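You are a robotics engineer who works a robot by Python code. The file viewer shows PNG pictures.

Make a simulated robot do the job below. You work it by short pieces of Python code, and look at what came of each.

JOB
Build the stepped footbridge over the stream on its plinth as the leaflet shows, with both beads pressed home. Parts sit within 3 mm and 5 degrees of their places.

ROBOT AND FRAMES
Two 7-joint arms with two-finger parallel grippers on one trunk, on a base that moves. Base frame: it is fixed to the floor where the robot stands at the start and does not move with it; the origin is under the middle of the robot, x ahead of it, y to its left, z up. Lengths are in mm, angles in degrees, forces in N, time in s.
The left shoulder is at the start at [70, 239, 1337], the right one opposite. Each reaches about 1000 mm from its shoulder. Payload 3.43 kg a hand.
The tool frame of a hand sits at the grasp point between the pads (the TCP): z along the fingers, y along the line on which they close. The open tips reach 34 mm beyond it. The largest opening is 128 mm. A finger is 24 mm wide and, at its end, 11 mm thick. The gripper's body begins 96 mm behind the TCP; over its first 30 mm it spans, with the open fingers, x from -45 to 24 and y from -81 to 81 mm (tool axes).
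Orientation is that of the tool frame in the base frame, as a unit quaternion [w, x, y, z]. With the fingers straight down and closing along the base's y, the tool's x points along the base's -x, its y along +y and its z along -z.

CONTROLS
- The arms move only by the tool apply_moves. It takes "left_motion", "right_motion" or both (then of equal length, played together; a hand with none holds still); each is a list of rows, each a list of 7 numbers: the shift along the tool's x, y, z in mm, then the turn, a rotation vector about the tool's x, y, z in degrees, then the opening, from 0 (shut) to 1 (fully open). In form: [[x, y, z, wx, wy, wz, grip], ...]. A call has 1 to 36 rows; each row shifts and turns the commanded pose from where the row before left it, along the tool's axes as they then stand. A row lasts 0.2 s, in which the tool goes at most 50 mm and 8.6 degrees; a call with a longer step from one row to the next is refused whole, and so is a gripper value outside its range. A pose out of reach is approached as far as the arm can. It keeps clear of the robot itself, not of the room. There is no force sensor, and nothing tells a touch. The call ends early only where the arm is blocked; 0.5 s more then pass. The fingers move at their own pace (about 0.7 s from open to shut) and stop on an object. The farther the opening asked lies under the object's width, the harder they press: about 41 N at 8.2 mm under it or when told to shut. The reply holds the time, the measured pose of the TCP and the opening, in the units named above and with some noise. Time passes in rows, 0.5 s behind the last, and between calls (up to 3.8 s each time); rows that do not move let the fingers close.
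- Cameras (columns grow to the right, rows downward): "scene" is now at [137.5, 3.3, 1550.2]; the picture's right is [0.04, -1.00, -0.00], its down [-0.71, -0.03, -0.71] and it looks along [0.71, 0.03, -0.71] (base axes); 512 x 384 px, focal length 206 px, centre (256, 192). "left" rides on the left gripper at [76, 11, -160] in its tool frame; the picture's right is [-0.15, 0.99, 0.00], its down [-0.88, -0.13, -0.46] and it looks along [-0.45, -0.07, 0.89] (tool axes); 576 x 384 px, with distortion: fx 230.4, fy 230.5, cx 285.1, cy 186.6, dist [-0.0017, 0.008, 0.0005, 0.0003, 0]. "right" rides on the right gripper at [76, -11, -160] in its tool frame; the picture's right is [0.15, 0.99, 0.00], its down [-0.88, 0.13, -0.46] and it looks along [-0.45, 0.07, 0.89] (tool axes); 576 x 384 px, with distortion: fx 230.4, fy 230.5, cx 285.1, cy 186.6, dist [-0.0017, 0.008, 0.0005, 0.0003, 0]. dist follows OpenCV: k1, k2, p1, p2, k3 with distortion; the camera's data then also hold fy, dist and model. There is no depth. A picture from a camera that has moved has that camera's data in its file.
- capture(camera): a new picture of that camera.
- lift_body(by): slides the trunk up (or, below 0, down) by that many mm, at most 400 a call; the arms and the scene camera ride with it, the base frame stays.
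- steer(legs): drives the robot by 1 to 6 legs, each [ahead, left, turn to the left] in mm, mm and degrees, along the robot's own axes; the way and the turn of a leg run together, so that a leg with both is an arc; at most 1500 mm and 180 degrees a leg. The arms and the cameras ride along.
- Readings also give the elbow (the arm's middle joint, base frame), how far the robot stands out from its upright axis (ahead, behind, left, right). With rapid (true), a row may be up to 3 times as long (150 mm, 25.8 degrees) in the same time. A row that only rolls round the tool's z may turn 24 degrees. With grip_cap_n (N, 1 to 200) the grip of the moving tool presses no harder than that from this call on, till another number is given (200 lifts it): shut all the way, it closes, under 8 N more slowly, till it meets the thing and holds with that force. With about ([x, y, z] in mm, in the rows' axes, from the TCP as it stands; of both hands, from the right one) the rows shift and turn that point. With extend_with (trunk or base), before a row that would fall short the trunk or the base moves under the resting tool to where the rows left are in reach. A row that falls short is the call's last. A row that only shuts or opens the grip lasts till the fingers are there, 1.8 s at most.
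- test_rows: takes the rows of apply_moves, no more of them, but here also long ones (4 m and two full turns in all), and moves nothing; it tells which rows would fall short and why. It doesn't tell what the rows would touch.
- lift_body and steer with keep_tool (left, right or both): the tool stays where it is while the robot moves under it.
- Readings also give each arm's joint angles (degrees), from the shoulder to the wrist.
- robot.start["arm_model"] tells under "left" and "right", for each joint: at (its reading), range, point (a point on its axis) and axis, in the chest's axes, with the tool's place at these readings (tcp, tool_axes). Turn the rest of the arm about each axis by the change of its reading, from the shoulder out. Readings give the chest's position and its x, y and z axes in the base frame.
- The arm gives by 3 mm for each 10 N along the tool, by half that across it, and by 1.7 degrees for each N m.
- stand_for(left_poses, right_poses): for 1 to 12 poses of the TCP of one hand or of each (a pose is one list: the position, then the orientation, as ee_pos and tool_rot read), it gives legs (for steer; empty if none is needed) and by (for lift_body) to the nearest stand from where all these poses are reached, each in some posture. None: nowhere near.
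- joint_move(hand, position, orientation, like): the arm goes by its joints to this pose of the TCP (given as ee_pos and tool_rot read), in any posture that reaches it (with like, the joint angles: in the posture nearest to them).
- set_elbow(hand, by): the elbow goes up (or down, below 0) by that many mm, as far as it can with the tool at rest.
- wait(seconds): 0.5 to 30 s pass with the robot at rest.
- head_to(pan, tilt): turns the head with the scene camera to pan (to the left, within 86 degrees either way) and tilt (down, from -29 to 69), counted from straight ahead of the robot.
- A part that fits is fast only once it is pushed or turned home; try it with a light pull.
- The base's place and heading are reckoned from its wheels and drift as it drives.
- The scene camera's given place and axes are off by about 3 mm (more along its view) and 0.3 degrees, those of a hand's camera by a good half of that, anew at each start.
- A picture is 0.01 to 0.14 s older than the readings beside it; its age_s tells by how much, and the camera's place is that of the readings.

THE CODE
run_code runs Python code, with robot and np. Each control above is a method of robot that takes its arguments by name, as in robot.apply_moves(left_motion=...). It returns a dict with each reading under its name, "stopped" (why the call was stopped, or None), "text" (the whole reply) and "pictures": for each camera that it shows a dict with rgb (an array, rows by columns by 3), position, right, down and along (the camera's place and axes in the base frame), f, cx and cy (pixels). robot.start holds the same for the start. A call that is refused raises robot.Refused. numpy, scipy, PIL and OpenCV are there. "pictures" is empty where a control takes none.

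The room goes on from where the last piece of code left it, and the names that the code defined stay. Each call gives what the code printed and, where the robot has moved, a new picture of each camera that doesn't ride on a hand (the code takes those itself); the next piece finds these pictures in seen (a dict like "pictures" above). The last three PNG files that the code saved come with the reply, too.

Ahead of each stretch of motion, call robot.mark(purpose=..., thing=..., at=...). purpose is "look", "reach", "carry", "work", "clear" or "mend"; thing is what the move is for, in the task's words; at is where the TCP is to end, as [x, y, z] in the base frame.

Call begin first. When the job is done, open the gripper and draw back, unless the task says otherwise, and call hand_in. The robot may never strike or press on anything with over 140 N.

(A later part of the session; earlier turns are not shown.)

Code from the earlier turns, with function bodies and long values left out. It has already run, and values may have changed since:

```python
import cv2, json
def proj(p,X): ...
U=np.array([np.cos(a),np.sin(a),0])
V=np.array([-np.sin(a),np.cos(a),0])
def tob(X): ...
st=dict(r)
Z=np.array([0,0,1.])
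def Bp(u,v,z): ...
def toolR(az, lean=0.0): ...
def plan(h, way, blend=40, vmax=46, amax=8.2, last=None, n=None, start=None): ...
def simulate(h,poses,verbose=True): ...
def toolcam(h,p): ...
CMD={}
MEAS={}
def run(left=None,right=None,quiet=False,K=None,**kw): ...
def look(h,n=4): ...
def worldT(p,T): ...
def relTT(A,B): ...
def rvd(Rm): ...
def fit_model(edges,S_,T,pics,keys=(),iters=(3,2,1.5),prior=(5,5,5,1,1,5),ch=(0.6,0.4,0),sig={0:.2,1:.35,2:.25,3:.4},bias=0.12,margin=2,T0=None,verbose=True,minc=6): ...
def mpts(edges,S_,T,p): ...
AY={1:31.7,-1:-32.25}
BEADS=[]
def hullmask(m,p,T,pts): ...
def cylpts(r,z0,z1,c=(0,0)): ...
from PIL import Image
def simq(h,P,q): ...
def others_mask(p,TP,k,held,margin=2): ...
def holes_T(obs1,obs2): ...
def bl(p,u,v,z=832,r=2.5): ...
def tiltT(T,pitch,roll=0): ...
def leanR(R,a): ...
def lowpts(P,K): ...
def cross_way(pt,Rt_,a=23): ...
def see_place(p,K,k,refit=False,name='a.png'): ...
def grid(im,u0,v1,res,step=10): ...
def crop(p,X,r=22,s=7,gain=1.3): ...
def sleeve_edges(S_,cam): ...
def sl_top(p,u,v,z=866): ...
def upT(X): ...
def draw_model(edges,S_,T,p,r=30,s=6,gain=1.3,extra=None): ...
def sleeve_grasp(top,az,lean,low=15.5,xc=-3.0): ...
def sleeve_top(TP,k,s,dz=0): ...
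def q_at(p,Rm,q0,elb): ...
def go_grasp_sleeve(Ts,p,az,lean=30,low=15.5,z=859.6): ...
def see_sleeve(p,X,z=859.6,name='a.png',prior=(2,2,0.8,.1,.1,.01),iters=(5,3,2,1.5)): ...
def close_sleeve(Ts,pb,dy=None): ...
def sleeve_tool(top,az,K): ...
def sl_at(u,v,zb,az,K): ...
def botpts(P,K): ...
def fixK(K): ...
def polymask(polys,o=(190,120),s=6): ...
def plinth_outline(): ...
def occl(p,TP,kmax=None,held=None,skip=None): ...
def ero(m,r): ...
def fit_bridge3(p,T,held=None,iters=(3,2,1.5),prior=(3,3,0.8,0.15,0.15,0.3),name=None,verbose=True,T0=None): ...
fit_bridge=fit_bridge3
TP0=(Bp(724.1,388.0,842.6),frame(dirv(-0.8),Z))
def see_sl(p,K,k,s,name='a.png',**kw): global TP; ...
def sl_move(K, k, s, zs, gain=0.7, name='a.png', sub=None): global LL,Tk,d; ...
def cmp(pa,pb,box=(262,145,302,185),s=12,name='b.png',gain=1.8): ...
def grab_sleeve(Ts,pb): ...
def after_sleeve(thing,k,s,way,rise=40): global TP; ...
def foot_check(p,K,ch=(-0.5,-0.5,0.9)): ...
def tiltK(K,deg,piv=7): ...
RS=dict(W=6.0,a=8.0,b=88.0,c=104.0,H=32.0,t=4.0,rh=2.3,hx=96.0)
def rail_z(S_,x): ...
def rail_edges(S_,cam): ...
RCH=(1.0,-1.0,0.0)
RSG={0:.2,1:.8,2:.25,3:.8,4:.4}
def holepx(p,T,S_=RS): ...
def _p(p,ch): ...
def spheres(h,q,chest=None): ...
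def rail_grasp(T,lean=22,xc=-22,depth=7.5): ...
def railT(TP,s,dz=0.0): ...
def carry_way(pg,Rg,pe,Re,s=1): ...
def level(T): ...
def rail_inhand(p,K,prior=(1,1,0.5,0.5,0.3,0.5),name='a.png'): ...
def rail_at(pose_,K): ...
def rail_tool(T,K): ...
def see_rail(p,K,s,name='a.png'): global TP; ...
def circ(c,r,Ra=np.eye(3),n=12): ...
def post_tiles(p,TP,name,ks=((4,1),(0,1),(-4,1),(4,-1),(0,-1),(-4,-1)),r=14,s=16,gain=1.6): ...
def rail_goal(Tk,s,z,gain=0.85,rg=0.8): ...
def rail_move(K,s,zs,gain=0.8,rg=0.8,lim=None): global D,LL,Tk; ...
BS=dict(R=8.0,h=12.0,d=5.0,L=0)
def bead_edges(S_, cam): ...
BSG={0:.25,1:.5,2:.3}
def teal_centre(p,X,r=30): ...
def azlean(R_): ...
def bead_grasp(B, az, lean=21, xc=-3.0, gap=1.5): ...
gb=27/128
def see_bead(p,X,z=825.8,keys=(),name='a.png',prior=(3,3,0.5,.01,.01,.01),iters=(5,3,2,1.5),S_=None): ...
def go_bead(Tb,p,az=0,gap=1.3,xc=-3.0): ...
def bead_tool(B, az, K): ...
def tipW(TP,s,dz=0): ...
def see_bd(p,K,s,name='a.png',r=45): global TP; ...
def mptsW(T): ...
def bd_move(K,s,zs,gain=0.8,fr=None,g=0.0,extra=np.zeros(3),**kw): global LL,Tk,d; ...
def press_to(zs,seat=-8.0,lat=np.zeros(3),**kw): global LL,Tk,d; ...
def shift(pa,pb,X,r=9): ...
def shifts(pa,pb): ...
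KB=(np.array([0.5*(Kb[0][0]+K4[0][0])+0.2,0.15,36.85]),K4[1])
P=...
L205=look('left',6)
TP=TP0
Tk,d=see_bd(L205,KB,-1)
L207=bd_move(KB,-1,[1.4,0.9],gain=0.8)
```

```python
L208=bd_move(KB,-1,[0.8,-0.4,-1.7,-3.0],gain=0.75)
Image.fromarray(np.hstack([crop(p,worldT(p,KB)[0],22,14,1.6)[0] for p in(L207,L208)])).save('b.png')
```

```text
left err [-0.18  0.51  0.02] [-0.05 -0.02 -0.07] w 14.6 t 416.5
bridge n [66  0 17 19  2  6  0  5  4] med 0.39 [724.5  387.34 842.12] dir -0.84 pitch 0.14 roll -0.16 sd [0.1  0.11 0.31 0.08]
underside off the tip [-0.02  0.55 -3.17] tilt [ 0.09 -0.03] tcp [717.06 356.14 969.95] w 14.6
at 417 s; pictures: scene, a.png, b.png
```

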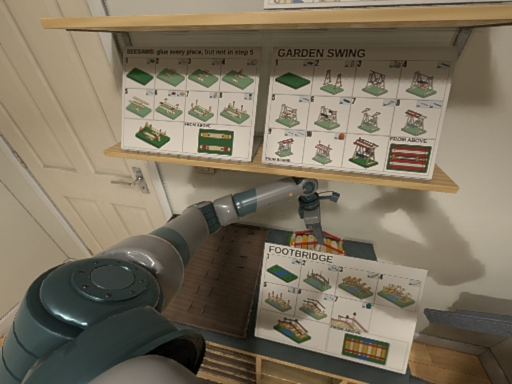

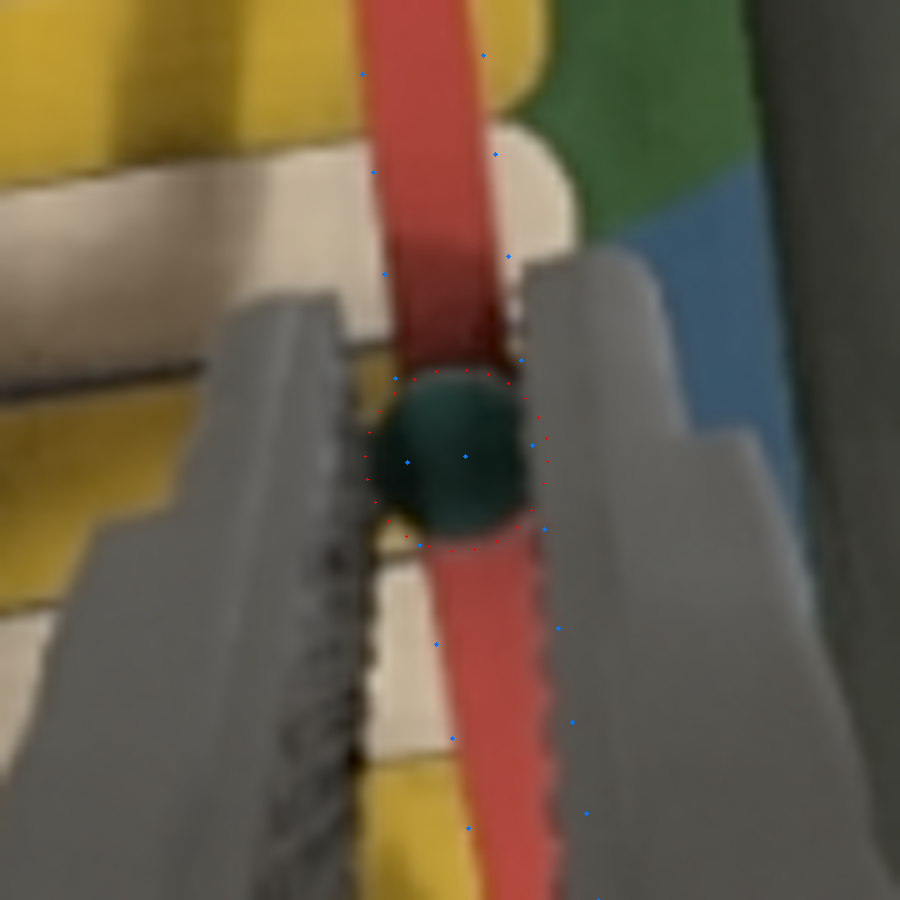

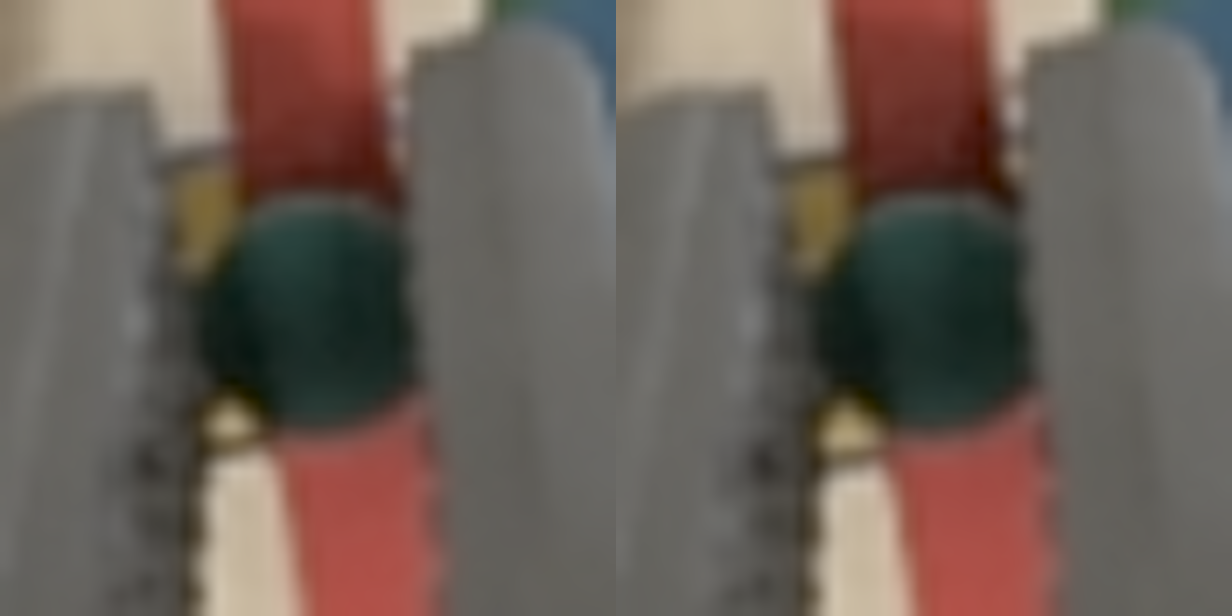

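```python
robot.mark(purpose='work',thing='teal bead (press home)',at=list(map(float,bead_tool(tipW(TP0,-1,-8.5),-0.8,KB)[0])))
C0=CMD['left']; d0=d.copy(); lat=-0.55*V
L209=press_to([-4,-5.5,-7,-8.5,-10.5,-12.5,-14.5,-16.2,-16.2],seat=-8.7,lat=lat,grip_cap_n=200)
Image.fromarray(np.hstack([crop(p,worldT(p,KB)[0],22,14,1.6)[0] for p in(L208,L209)])).save('b.png')
```

```text
left err [-1.23  0.84  7.31] [ 0.11 -0.12  0.03] w 14.1 t 418.4
bridge n [67  0 19 20  1  7  0  5  4] med 0.33 [724.3  387.46 842.84] dir -0.73 pitch 0.13 roll -0.10 sd [0.1  0.11 0.31 0.08]
underside off the tip [ 0.46  0.43 -9.59] tilt [-0.01 -0.13] tcp [717.36 355.92 964.21] w 14.1
commanded -16.2 gives 6.61
at 418 s; pictures: scene, a.png, b.png
```

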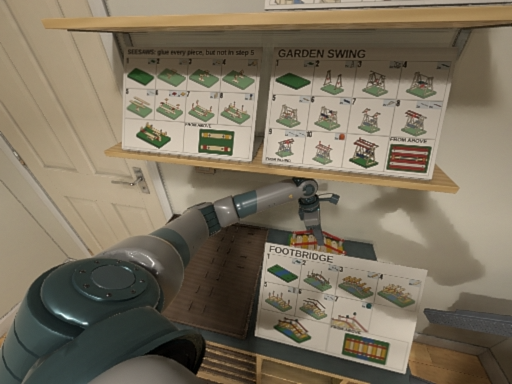

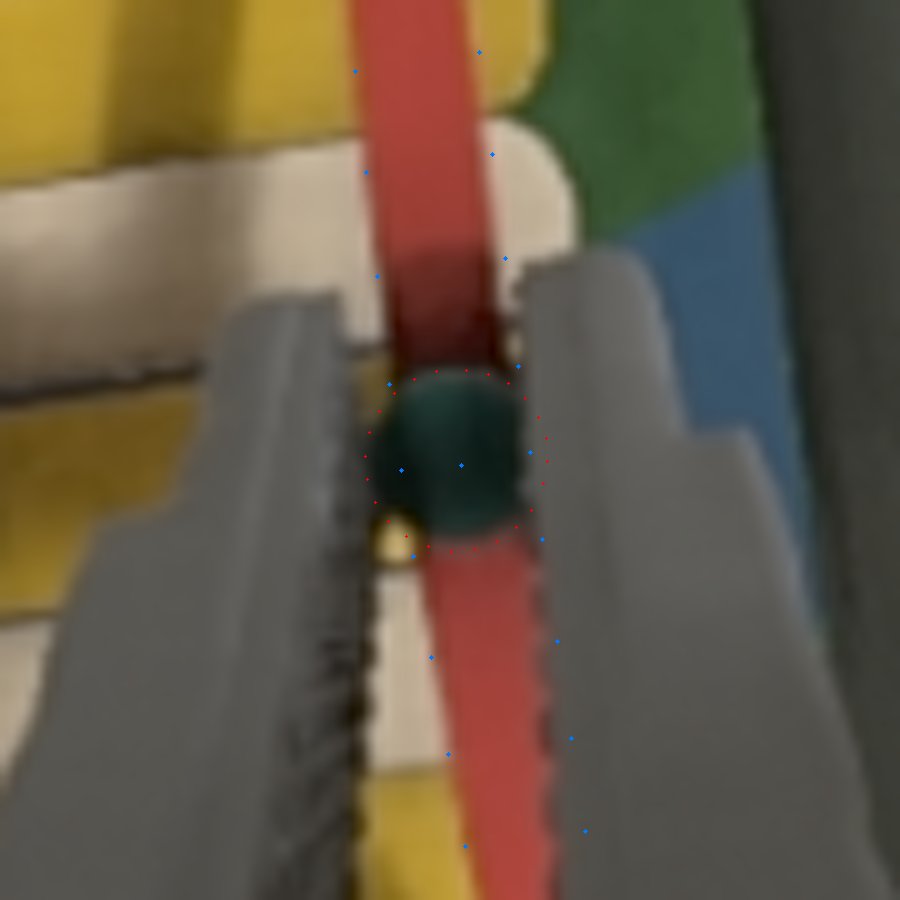

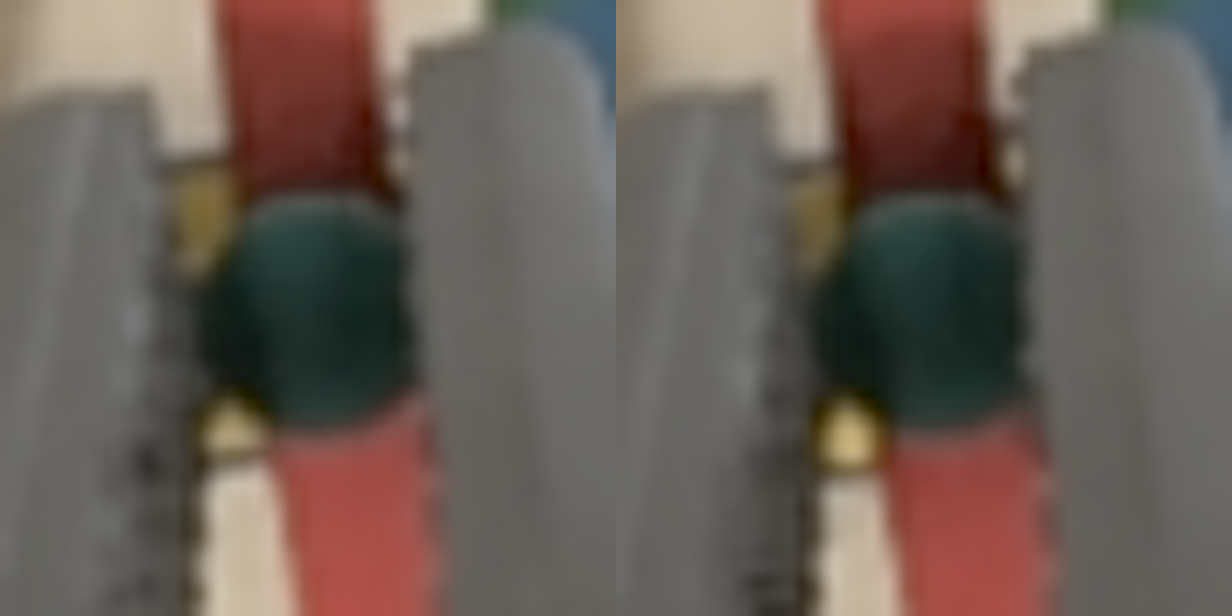

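```python
robot.mark(purpose='work',thing='teal bead (light pull to try it)',at=list(map(float,bead_tool(tipW(TP0,-1,-6),-0.8,KB)[0])))
L210=press_to([-13,-10,-7.6,-5.8,-5.8],seat=-9.4,lat=lat-0.3*U)
shifts(L209,L210)
Image.fromarray(np.hstack([cv2.resize(p['rgb'][45:200,180:320],None,fx=5,fy=5,interpolation=cv2.INTER_CUBIC) for p in(L209,L210)])).save('b.png')
```

```text
left err [ 0.25  0.14 -1.12] [-0.1  -0.08 -0.09] w 14.1 t 419.6
bridge n [66  0 18 19  1 10  0  4  4] med 0.33 [724.45 387.33 843.04] dir -0.82 pitch 0.19 roll -0.12 sd [0.1  0.1  0.29 0.07]
underside off the tip [ 0.26 -0.33 -7.83] tilt [0.08 0.06] tcp [717.19 355.22 966.17] w 14.1
commanded -5.8 gives -2.03
far rail end [212.  83.] moved [-0.8  0.7] 2 mm farther would be [0.7 0.7]
near rail end [273.  73.] moved [-0.2  0.1] 2 mm farther would be [0.2 0.8]
near rail top [285. 171.] moved [-0.1  0. ] 2 mm farther would be [ 0.1 -0.1]
far rail top [217. 180.] moved [-1.3  0.1] 2 mm farther would be [ 0.7 -0.2]
plinth corner far [207.  93.] moved [-0.5  0.7] 2 mm farther would be [0.6 0.5]
plinth corner near [297.  79.] moved [-0.6  0.3] 2 mm farther would be [0.  0.6]
at 420 s; pictures: scene, a.png, b.png
```

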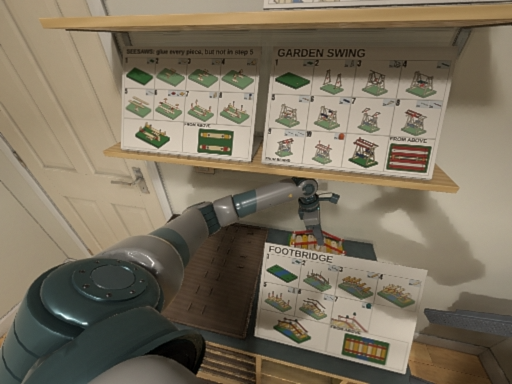

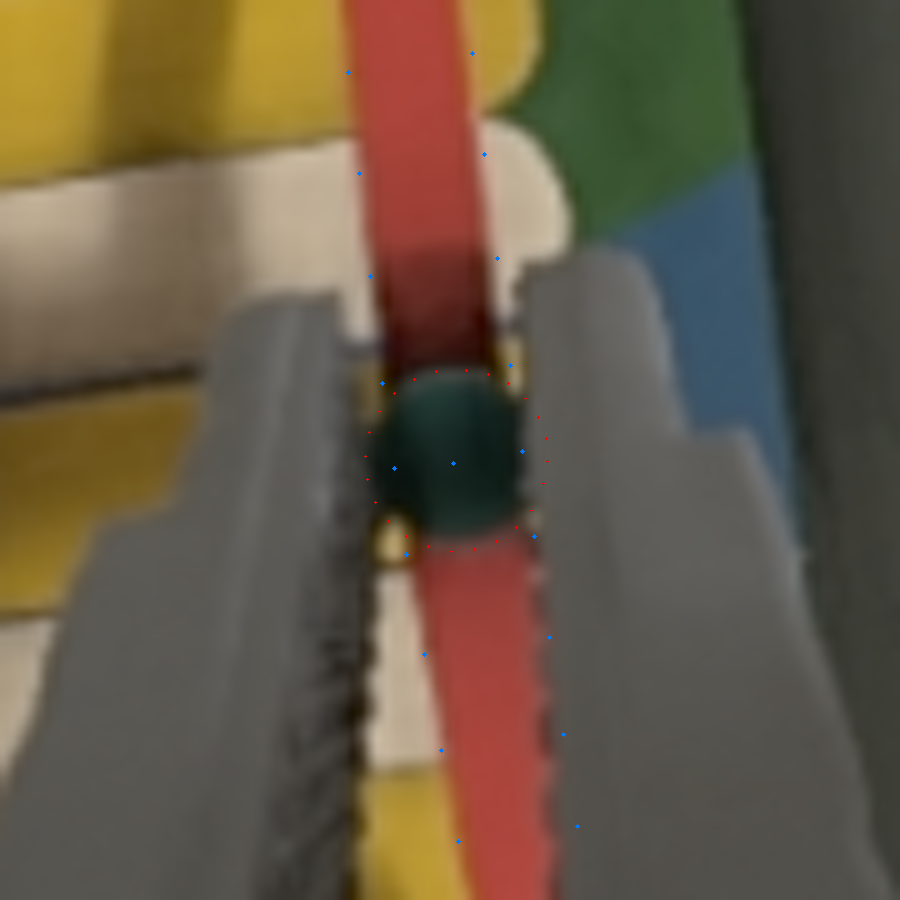

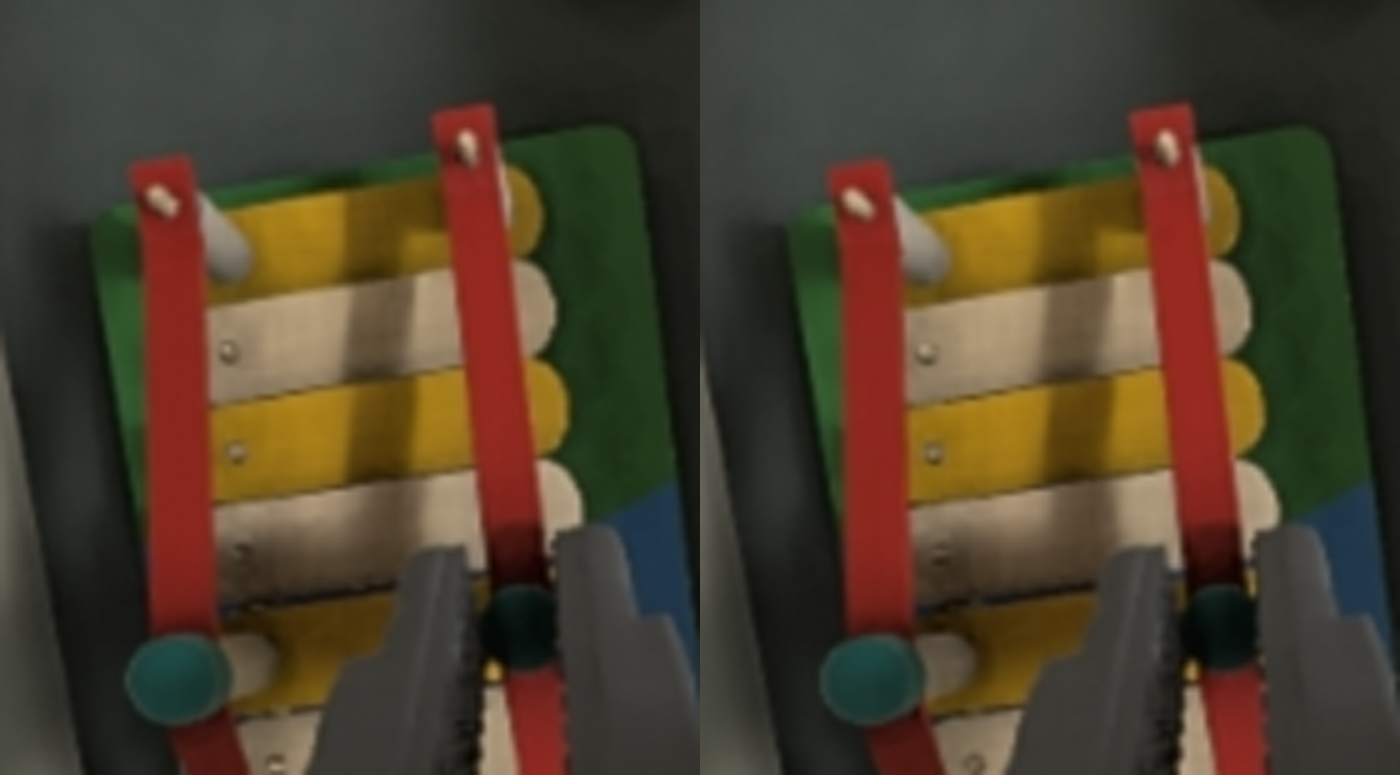

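```python
robot.mark(purpose='work',thing='teal bead (seat again)',at=list(map(float,bead_tool(tipW(TP0,-1,-8.5),-0.8,KB)[0])))
L211=press_to([-7.8,-9.8,-11.6,-13,-13],seat=-9.4,lat=lat-0.3*U)
shifts(L209,L211)
p0,R0=C0; ps=p0+lat-0.3*U+(-9.2-d0[2])*Z
P0=[(ps,R0,0.0),(ps,R0,gb),(ps,R0,gb),(ps+7*Z-5*U,R0,gb),(ps+10*Z-25*U,R0,gb)]
for lean,pe in((45,Bp(560,372,950)),(55,Bp(540,372,935))):
    Re=toolR(0,lean)
    P1=plan('left',[(ps+10*Z-70*U,toolR(0,26),gb),(pe,Re,gb)],blend=30,last=12,start=P0[-1][:2]); P1=[(a,b,gb) for a,b,_ in P1]
    simulate('left',P0+P1)
    tc=toolcam('left',L211); W=lambda *a:TP0[0]+TP0[1]@np.array(a,float)
    print(proj(tc,(np.array([W(0,32,100),W(0,-32,100),W(-96,32,55),W(-96,-32,55),W(-110,0,0),W(100,0,55)])-pe)@Re).round())
```

```text
left err [-0.16  0.95  3.81] [ 0.02 -0.17 -0.02] w 14.1 t 420.7
bridge n [65  0 17 17  2  9  0  5  4] med 0.34 [724.56 387.98 842.51] dir -0.73 pitch 0.16 roll 0.09 sd [0.1  0.11 0.31 0.08]
underside off the tip [ 0.35  0.22 -9.45] tilt [-0.03  0.15] tcp [717.43 356.03 963.9 ] w 14.1
commanded -13 gives 3.55
far rail end [212.  83.] moved [-0.5  0.2] 2 mm farther would be [0.7 0.7]
near rail end [273.  73.] moved [ 0.1 -0.1] 2 mm farther would be [0.2 0.8]
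near rail top [285. 171.] moved [-0. -0.] 2 mm farther would be [ 0.1 -0.1]
far rail top [217. 180.] moved [-0.7  0. ] 2 mm farther would be [ 0.7 -0.2]
plinth corner far [207.  93.] moved [-0.   0.3] 2 mm farther would be [0.6 0.5]
plinth corner near [297.  79.] moved [-0.2 -0.1] 2 mm farther would be [0.  0.6]
left 11 rows; end q [ 22.  57. -24.  94. -86.  62. -52.] elbow [ 167.  116. 1122.] {'shelf': (11, 'wrist', 4), 'leaf': (92, 'fore', 0), 'wall': (60, 'body', 10), 'glue': (143, 'finger', 0), 'bench': (127, 'body', 10)}
[[224.  40.]
 [286.  30.]
 [240. 143.]
 [298. 135.]
 [277. 170.]
 [259.  10.]]
left 12 rows; end q [ 13.  55. -15.  88. -75.  60. -66.] elbow [ 159.   87. 1097.] {'shelf': (11, 'wrist', 4), 'leaf': (92, 'fore', 0), 'wall': (60, 'body', 11), 'glue': (143, 'finger', 0), 'bench': (94, 'body', 11)}
[[229.  41.]
 [285.  32.]
 [239. 133.]
 [297. 125.]
 [276. 167.]
 [263.  29.]]
at 421 s; pictures: scene, a.png
```

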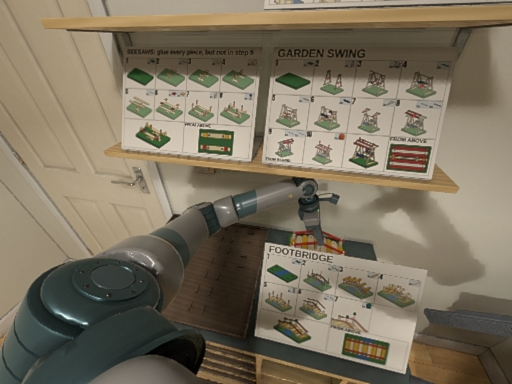

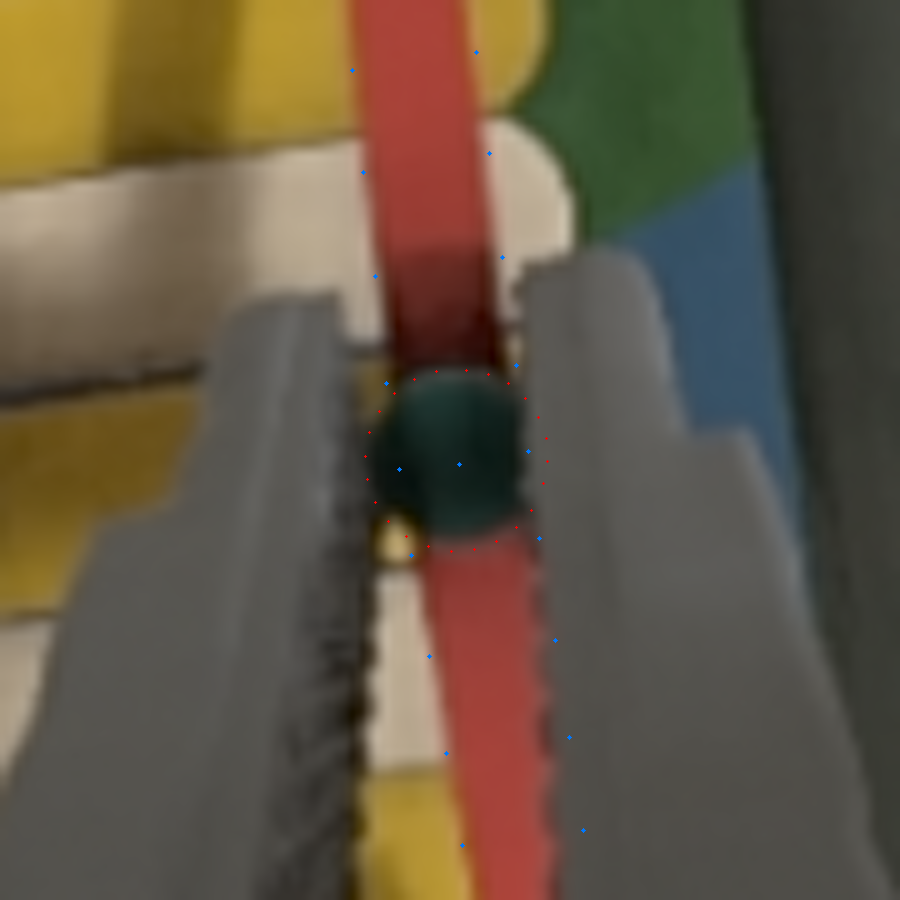

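```python
pe=Bp(540,378,942); Re=toolR(0,52)
P1=plan('left',[(ps+10*Z-70*U,toolR(0,26),gb),(pe,Re,gb)],blend=30,last=12,start=P0[-1][:2])
P1=[(a,b,gb+(60/128-gb)*(i+1)/len(P1)) for i,(a,b,_) in enumerate(P1)]
q,w=simulate('left',P0+P1)
assert min(v[0] for v in w.values())>=9
robot.mark(purpose='clear',thing='teal bead',at=list(map(float,pe)))
run(left=P0+P1); BEADS.append(-1)
L212=look('left',8)
TP=fit_bridge(L212,TP0)
Image.fromarray(cv2.resize(L212['rgb'][0:200,170:370],None,fx=6,fy=6,interpolation=cv2.INTER_CUBIC)).save('b.png')
post_tiles(L212,TP,'a.png')
```

```text
left 12 rows; end q [ 16.  56. -18.  89. -78.  61. -63.] elbow [ 160.   98. 1108.] {'shelf': (11, 'wrist', 4), 'leaf': (92, 'fore', 0), 'wall': (54, 'body', 11), 'glue': (143, 'finger', 0), 'bench': (107, 'body', 11)}
left err [1.54 0.62 1.  ] [ 0.33 -0.16  0.02] w 60.3 t 424.3
left tcp [540.9 378.4 942.6] tips [567.8 378.4 921.7] w 60.3 q [ 16.  57. -19.  89. -77.  59. -64.] elbow [ 157.   98. 1114.] {'shelf': (104, 'cam'), 'leaf': (115, 'finger'), 'wall': (55, 'body'), 'glue': (308, 'finger'), 'bench': (103, 'body')}
bridge n [83 26 10 14 17 20  1  0  0  2] med 0.32 [724.72 388.04 843.24] dir -0.79 pitch 0.28 roll -0.01 sd [0.38 0.06 0.21 0.05]
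at 424 s; pictures: scene, b.png, a.png
```

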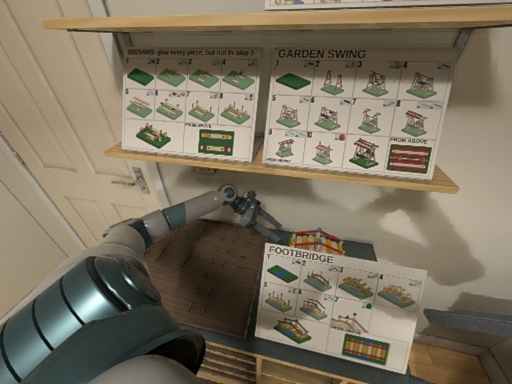

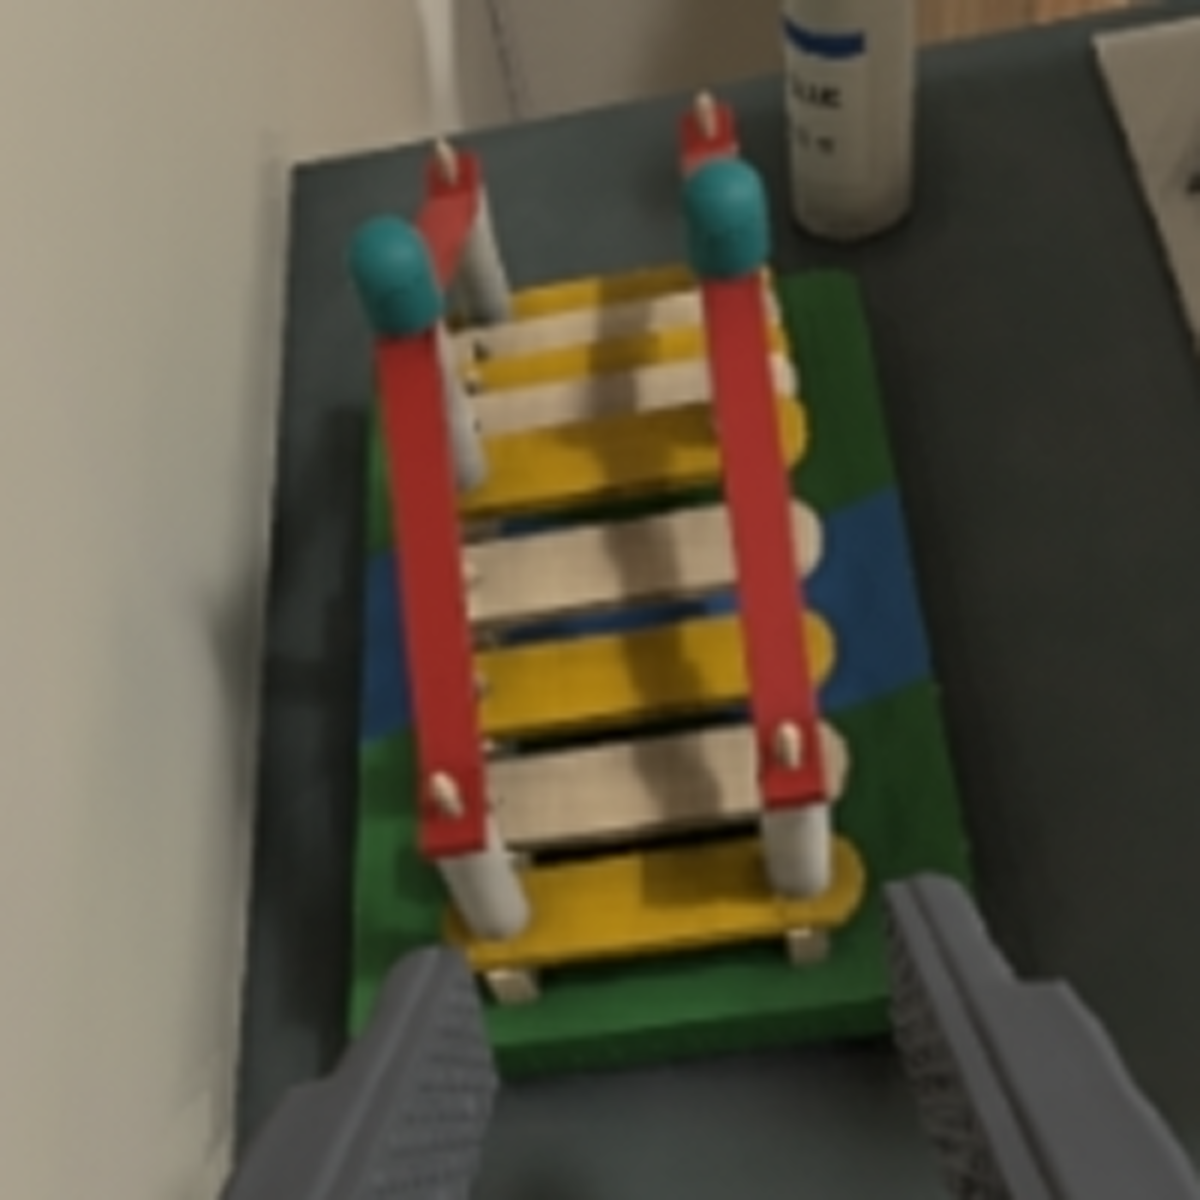

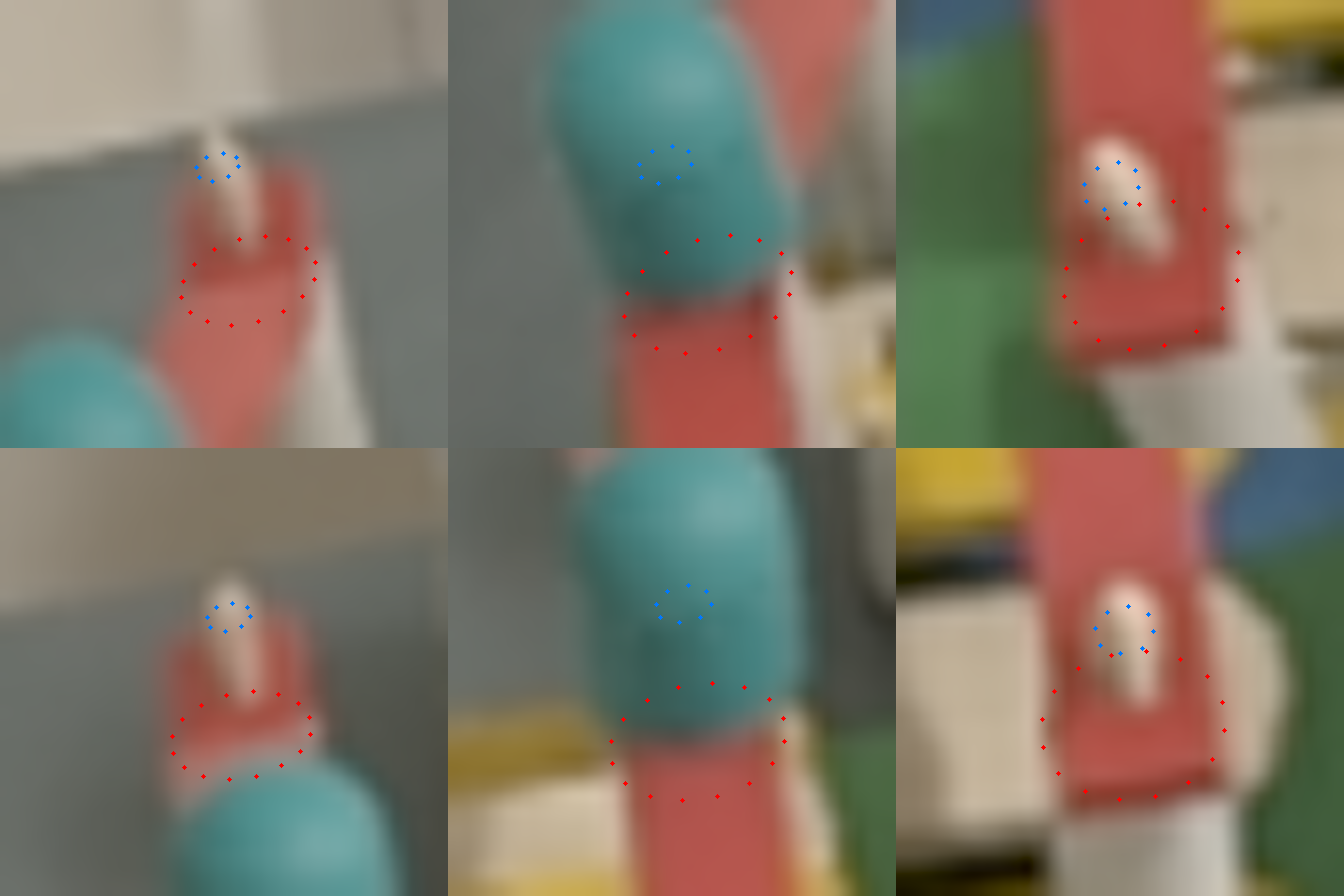

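```python
ims=[]
for s in(1,-1):
    T0_=(tipW(TP,s,-8),TP[1])
    T=fit_model(bead_edges,BS,T0_,[L212],(),prior=(0.2,0.5,4,.01,.01,.01),ch=(-1,0.5,0.5),sig=BSG,iters=(3,2,1.5),minc=1.5,margin=0,verbose=False)
    print('bead',s,'off its seat',relTT(T0_,T)[0].round(2))
    ims.append(draw_model(bead_edges,BS,T0_,L212,r=24,s=12,gain=1.4,extra=mptsW(railT(TP,s,-0.5))))
    T0_=railT(TP,s,-0.5); pm=np.full((384,576),255,np.uint8)
    for s2 in(1,-1): hullmask(pm,L212,TP,cylpts(10,84,106,(0,AY[s2])))
    p=dict(L212); p['pmask']=pm
    T=fit_model(rail_edges,RS,T0_,[p],(),prior=(0.2,0.5,4,0.5,2,0.3),ch=RCH,sig=RSG,iters=(3,2,1.5),minc=4,margin=0,verbose=False)
    r_=relTT(T0_,T); print('rail',s,r_[0].round(2),rvd(r_[1]).round(2))
Image.fromarray(np.hstack(ims)).save('a.png')
A=np.vstack([mpts(rail_edges,RS,railT(TP,s,-0.5),L212) for s in(1,-1)]+[L212['bpts']])
im=cv2.resize(L212['rgb'][0:200,210:350],None,fx=7,fy=7,interpolation=cv2.INTER_CUBIC)
for u,v in A: cv2.circle(im,(int(round((u-210+.5)*7-.5)),int(round((v+.5)*7-.5))),2,(0,255,255),-1)
Image.fromarray(im).save('b.png')
sc=[robot.capture(camera='scene')['pictures']['scene']['rgb'].astype(np.float32) for _ in range(6)]
sc=np.mean(sc,0)
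Image.fromarray(np.clip(cv2.resize(sc[220:380,245:440],None,fx=7,fy=7,interpolation=cv2.INTER_CUBIC)*1.2,0,255).astype(np.uint8)).save('c.png')
```

```text
bead 1 off its seat [ 0.1 -0.5 -0.2]
rail 1 [ 0.1 -0.8  0.8] [0.5 0.2 0. ]
bead -1 off its seat [ 0.1 -0.2  0.1]
rail -1 [ 0.2 -0.3  0.8] [0.1 0.1 0.1]
at 424 s; pictures: a.png, b.png, c.png
```

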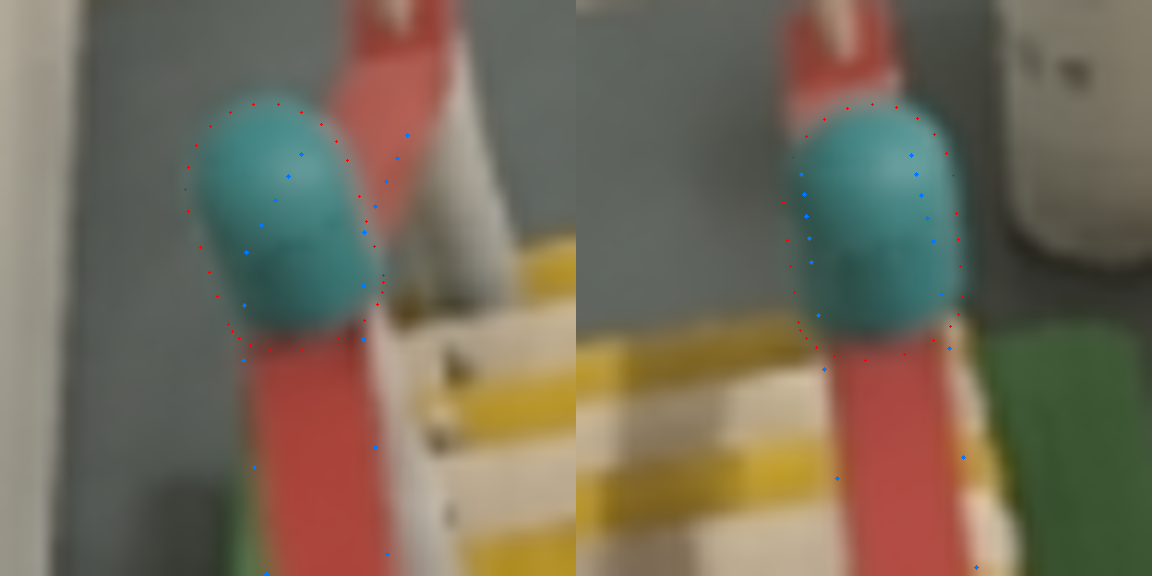

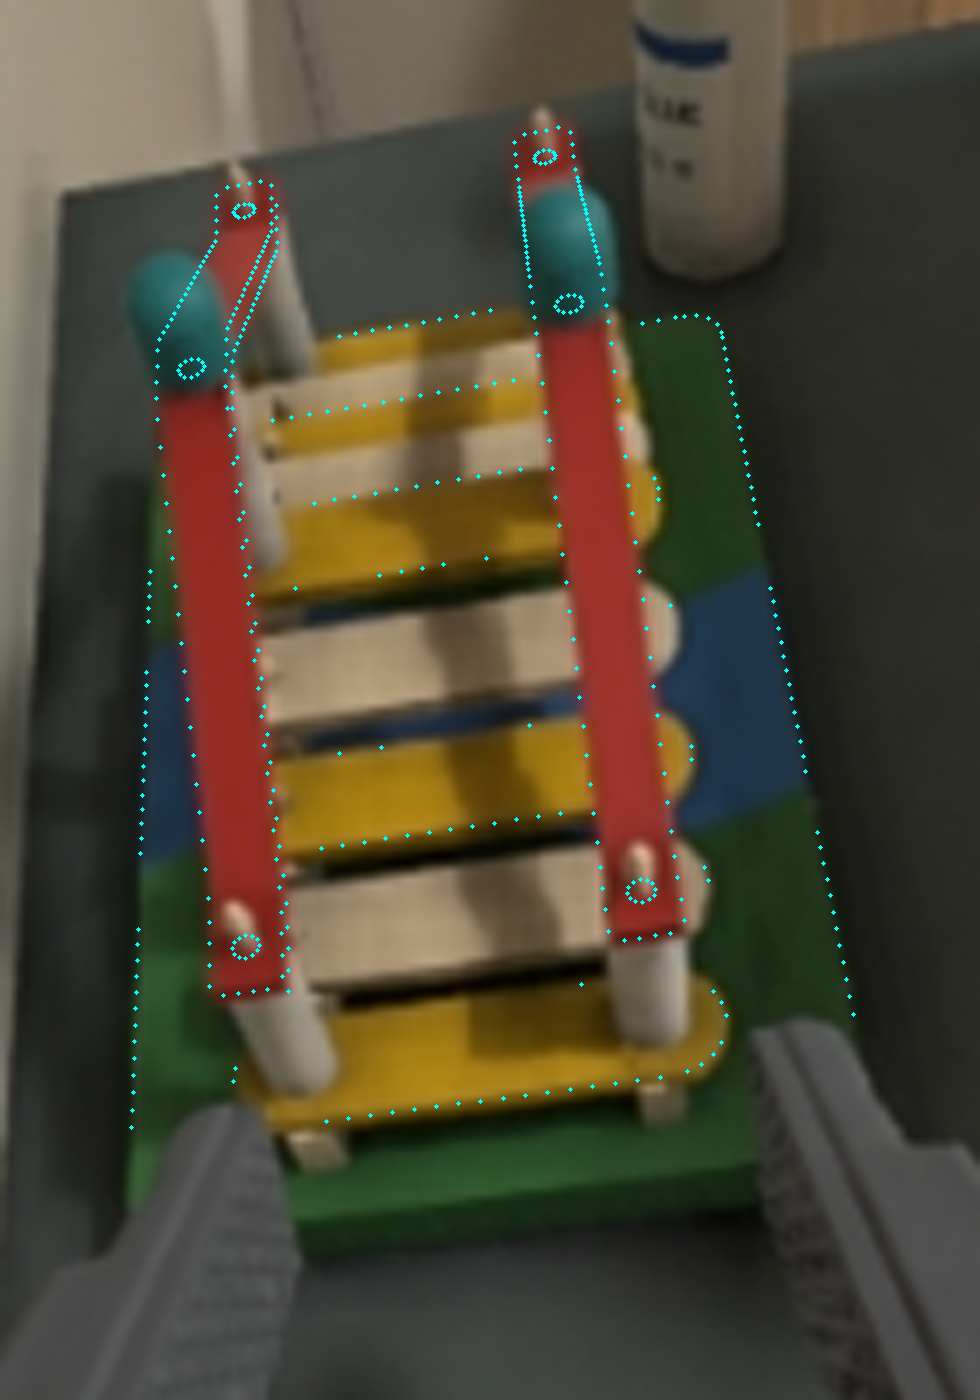

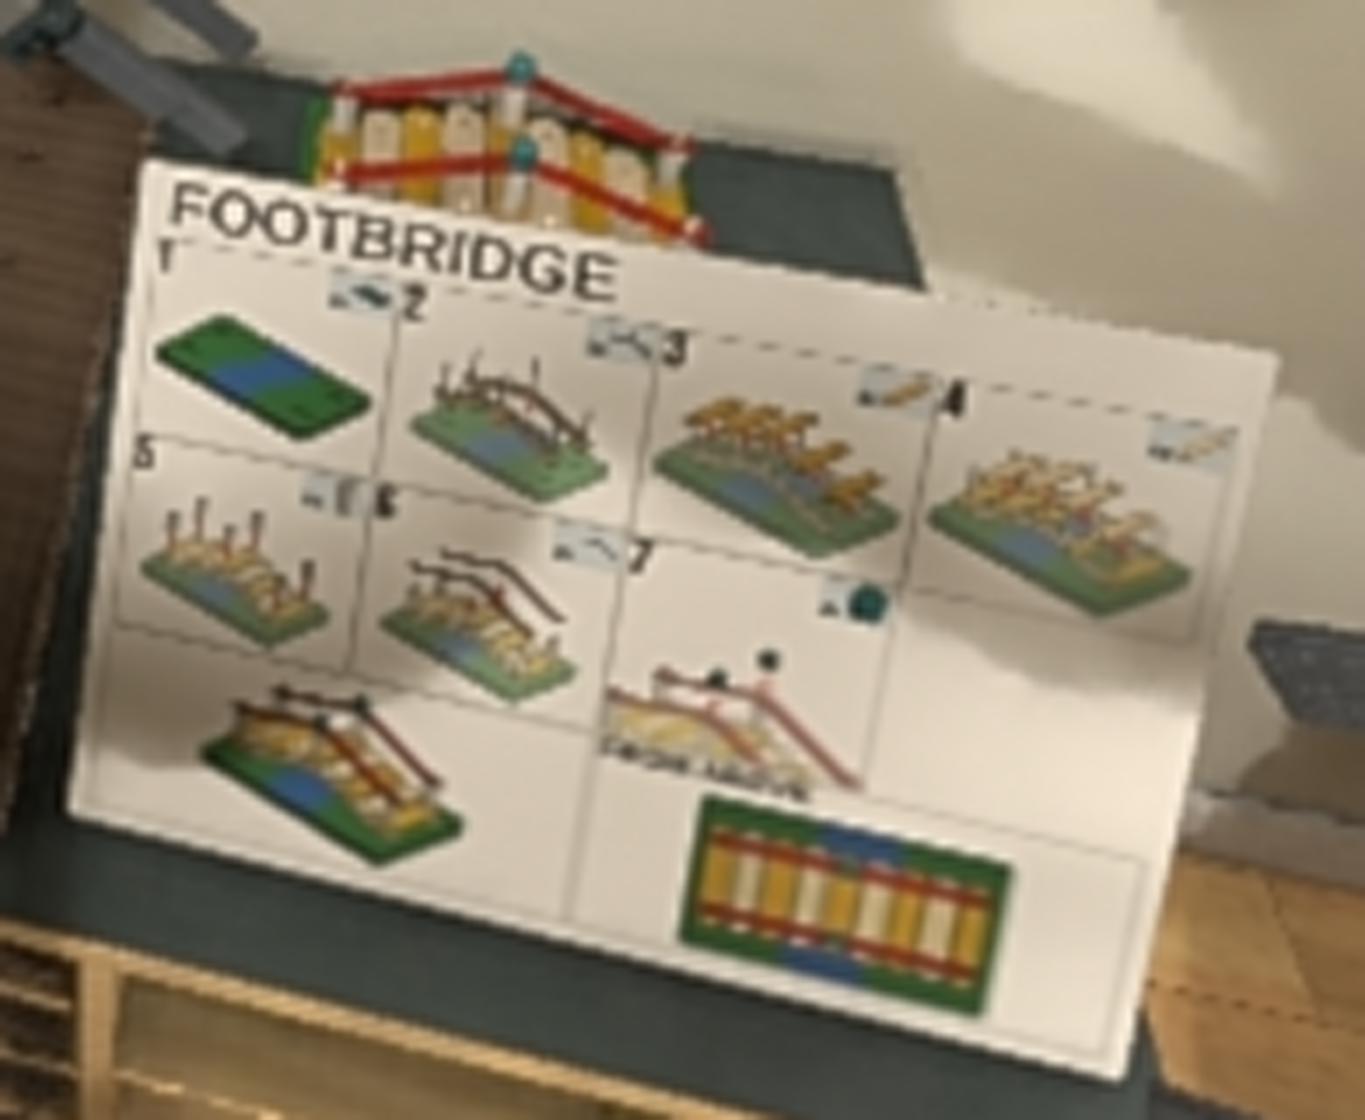

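```python
pe=Bp(410,320,950); Re=toolR(0,42)
P=plan('left',[(pe,Re,60/128)],last=14)
q,w=simulate('left',P)
assert min(v[0] for v in w.values())>=20
robot.mark(purpose='clear',thing='footbridge',at=list(map(float,pe)))
run(left=P)
L213=look('left',6)
Image.fromarray(cv2.resize(L213['rgb'],None,fx=2,fy=2,interpolation=cv2.INTER_CUBIC)).save('a.png')
sc=robot.capture(camera='scene')['pictures']['scene']
Image.fromarray(cv2.resize(sc['rgb'],None,fx=2.5,fy=2.5,interpolation=cv2.INTER_CUBIC)).save('b.png')
print(st['left_width'],st['right_width'],tob(MEAS['right'][0]))
```

```text
left 6 rows; end q [-12.  76.  -5.  99. -68.  52. -67.] elbow [  61.   53. 1223.] {'shelf': (63, 'fore', 5), 'leaf': (98, 'finger', 2), 'wall': (61, 'body', 0), 'glue': (322, 'finger', 0), 'bench': (106, 'body', 0)}
left err [ 1.74 -0.54 -0.01] [-0.02 -0.03  0.26] w 60.3 t 426.1
left tcp [411.  319.7 950. ] tips [433.8 319.7 924.7] w 60.3 q [-12.  76.  -6. 100. -67.  51. -68.] elbow [  64.   54. 1227.] {'shelf': (64, 'fore'), 'leaf': (120, 'finger'), 'wall': (113, 'body'), 'glue': (441, 'finger'), 'bench': (126, 'body')}
60.3 112.7 [ 849.4  -44.6 1179.3]
at 426 s; pictures: scene, a.png, b.png
```

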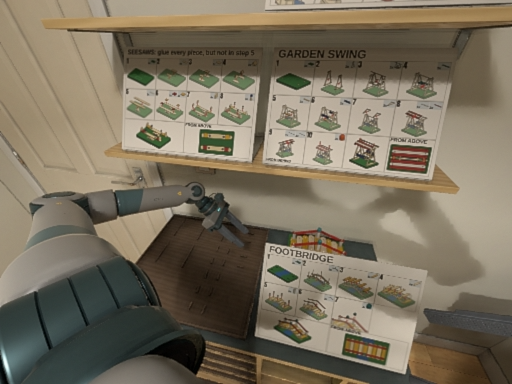

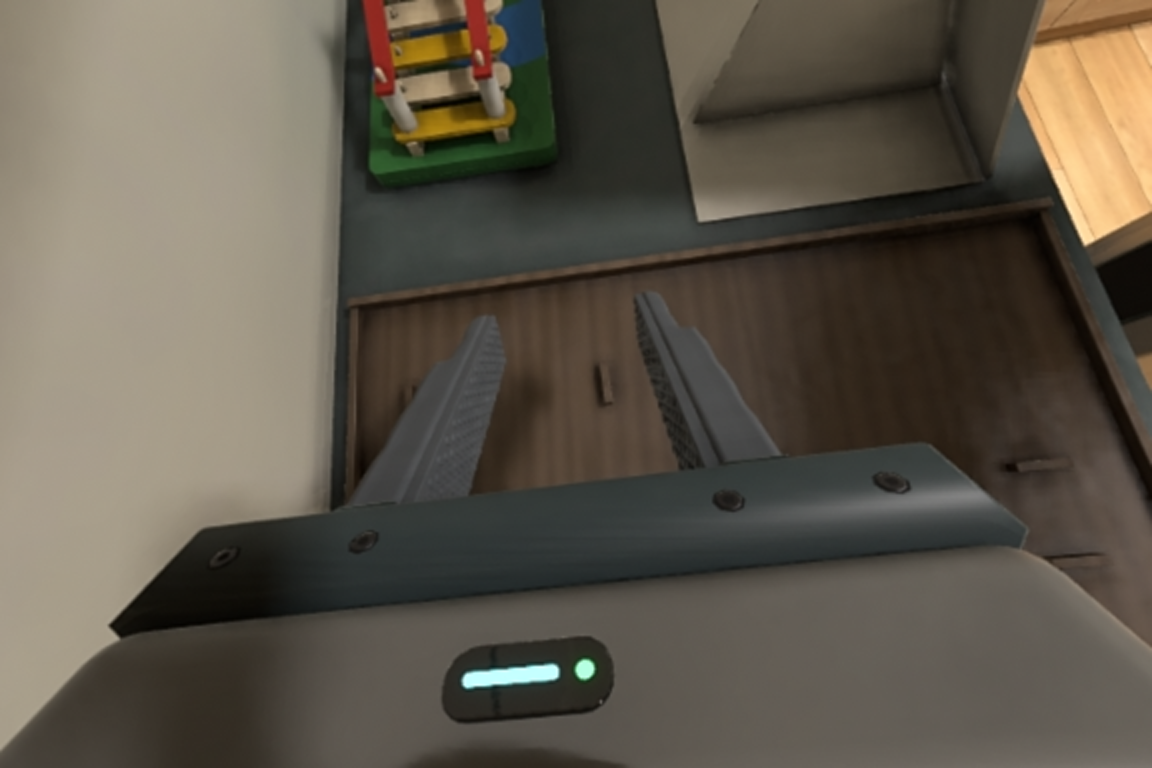

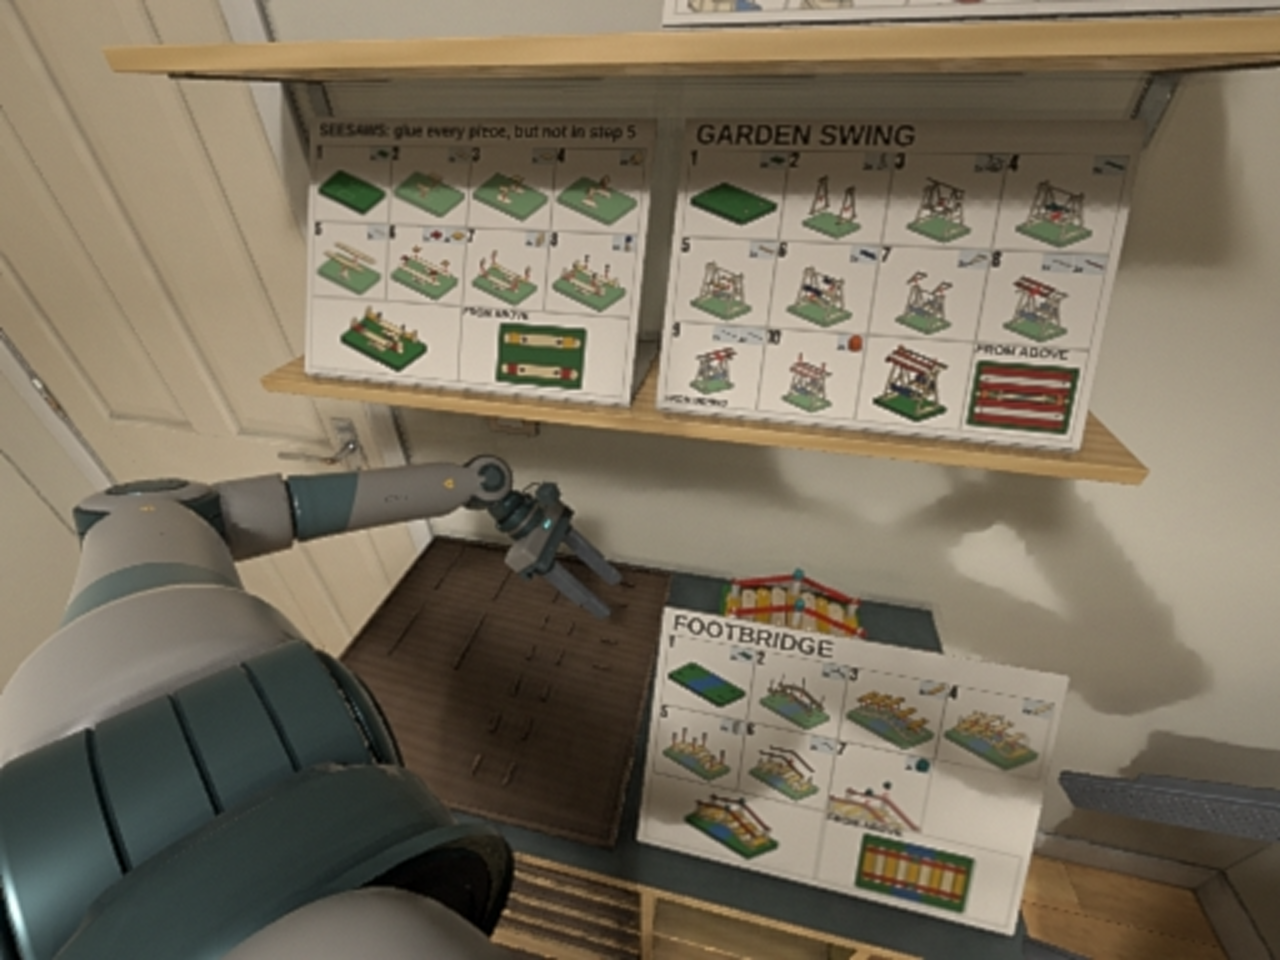

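Request:
hand_in()

```text
Handed in.
```

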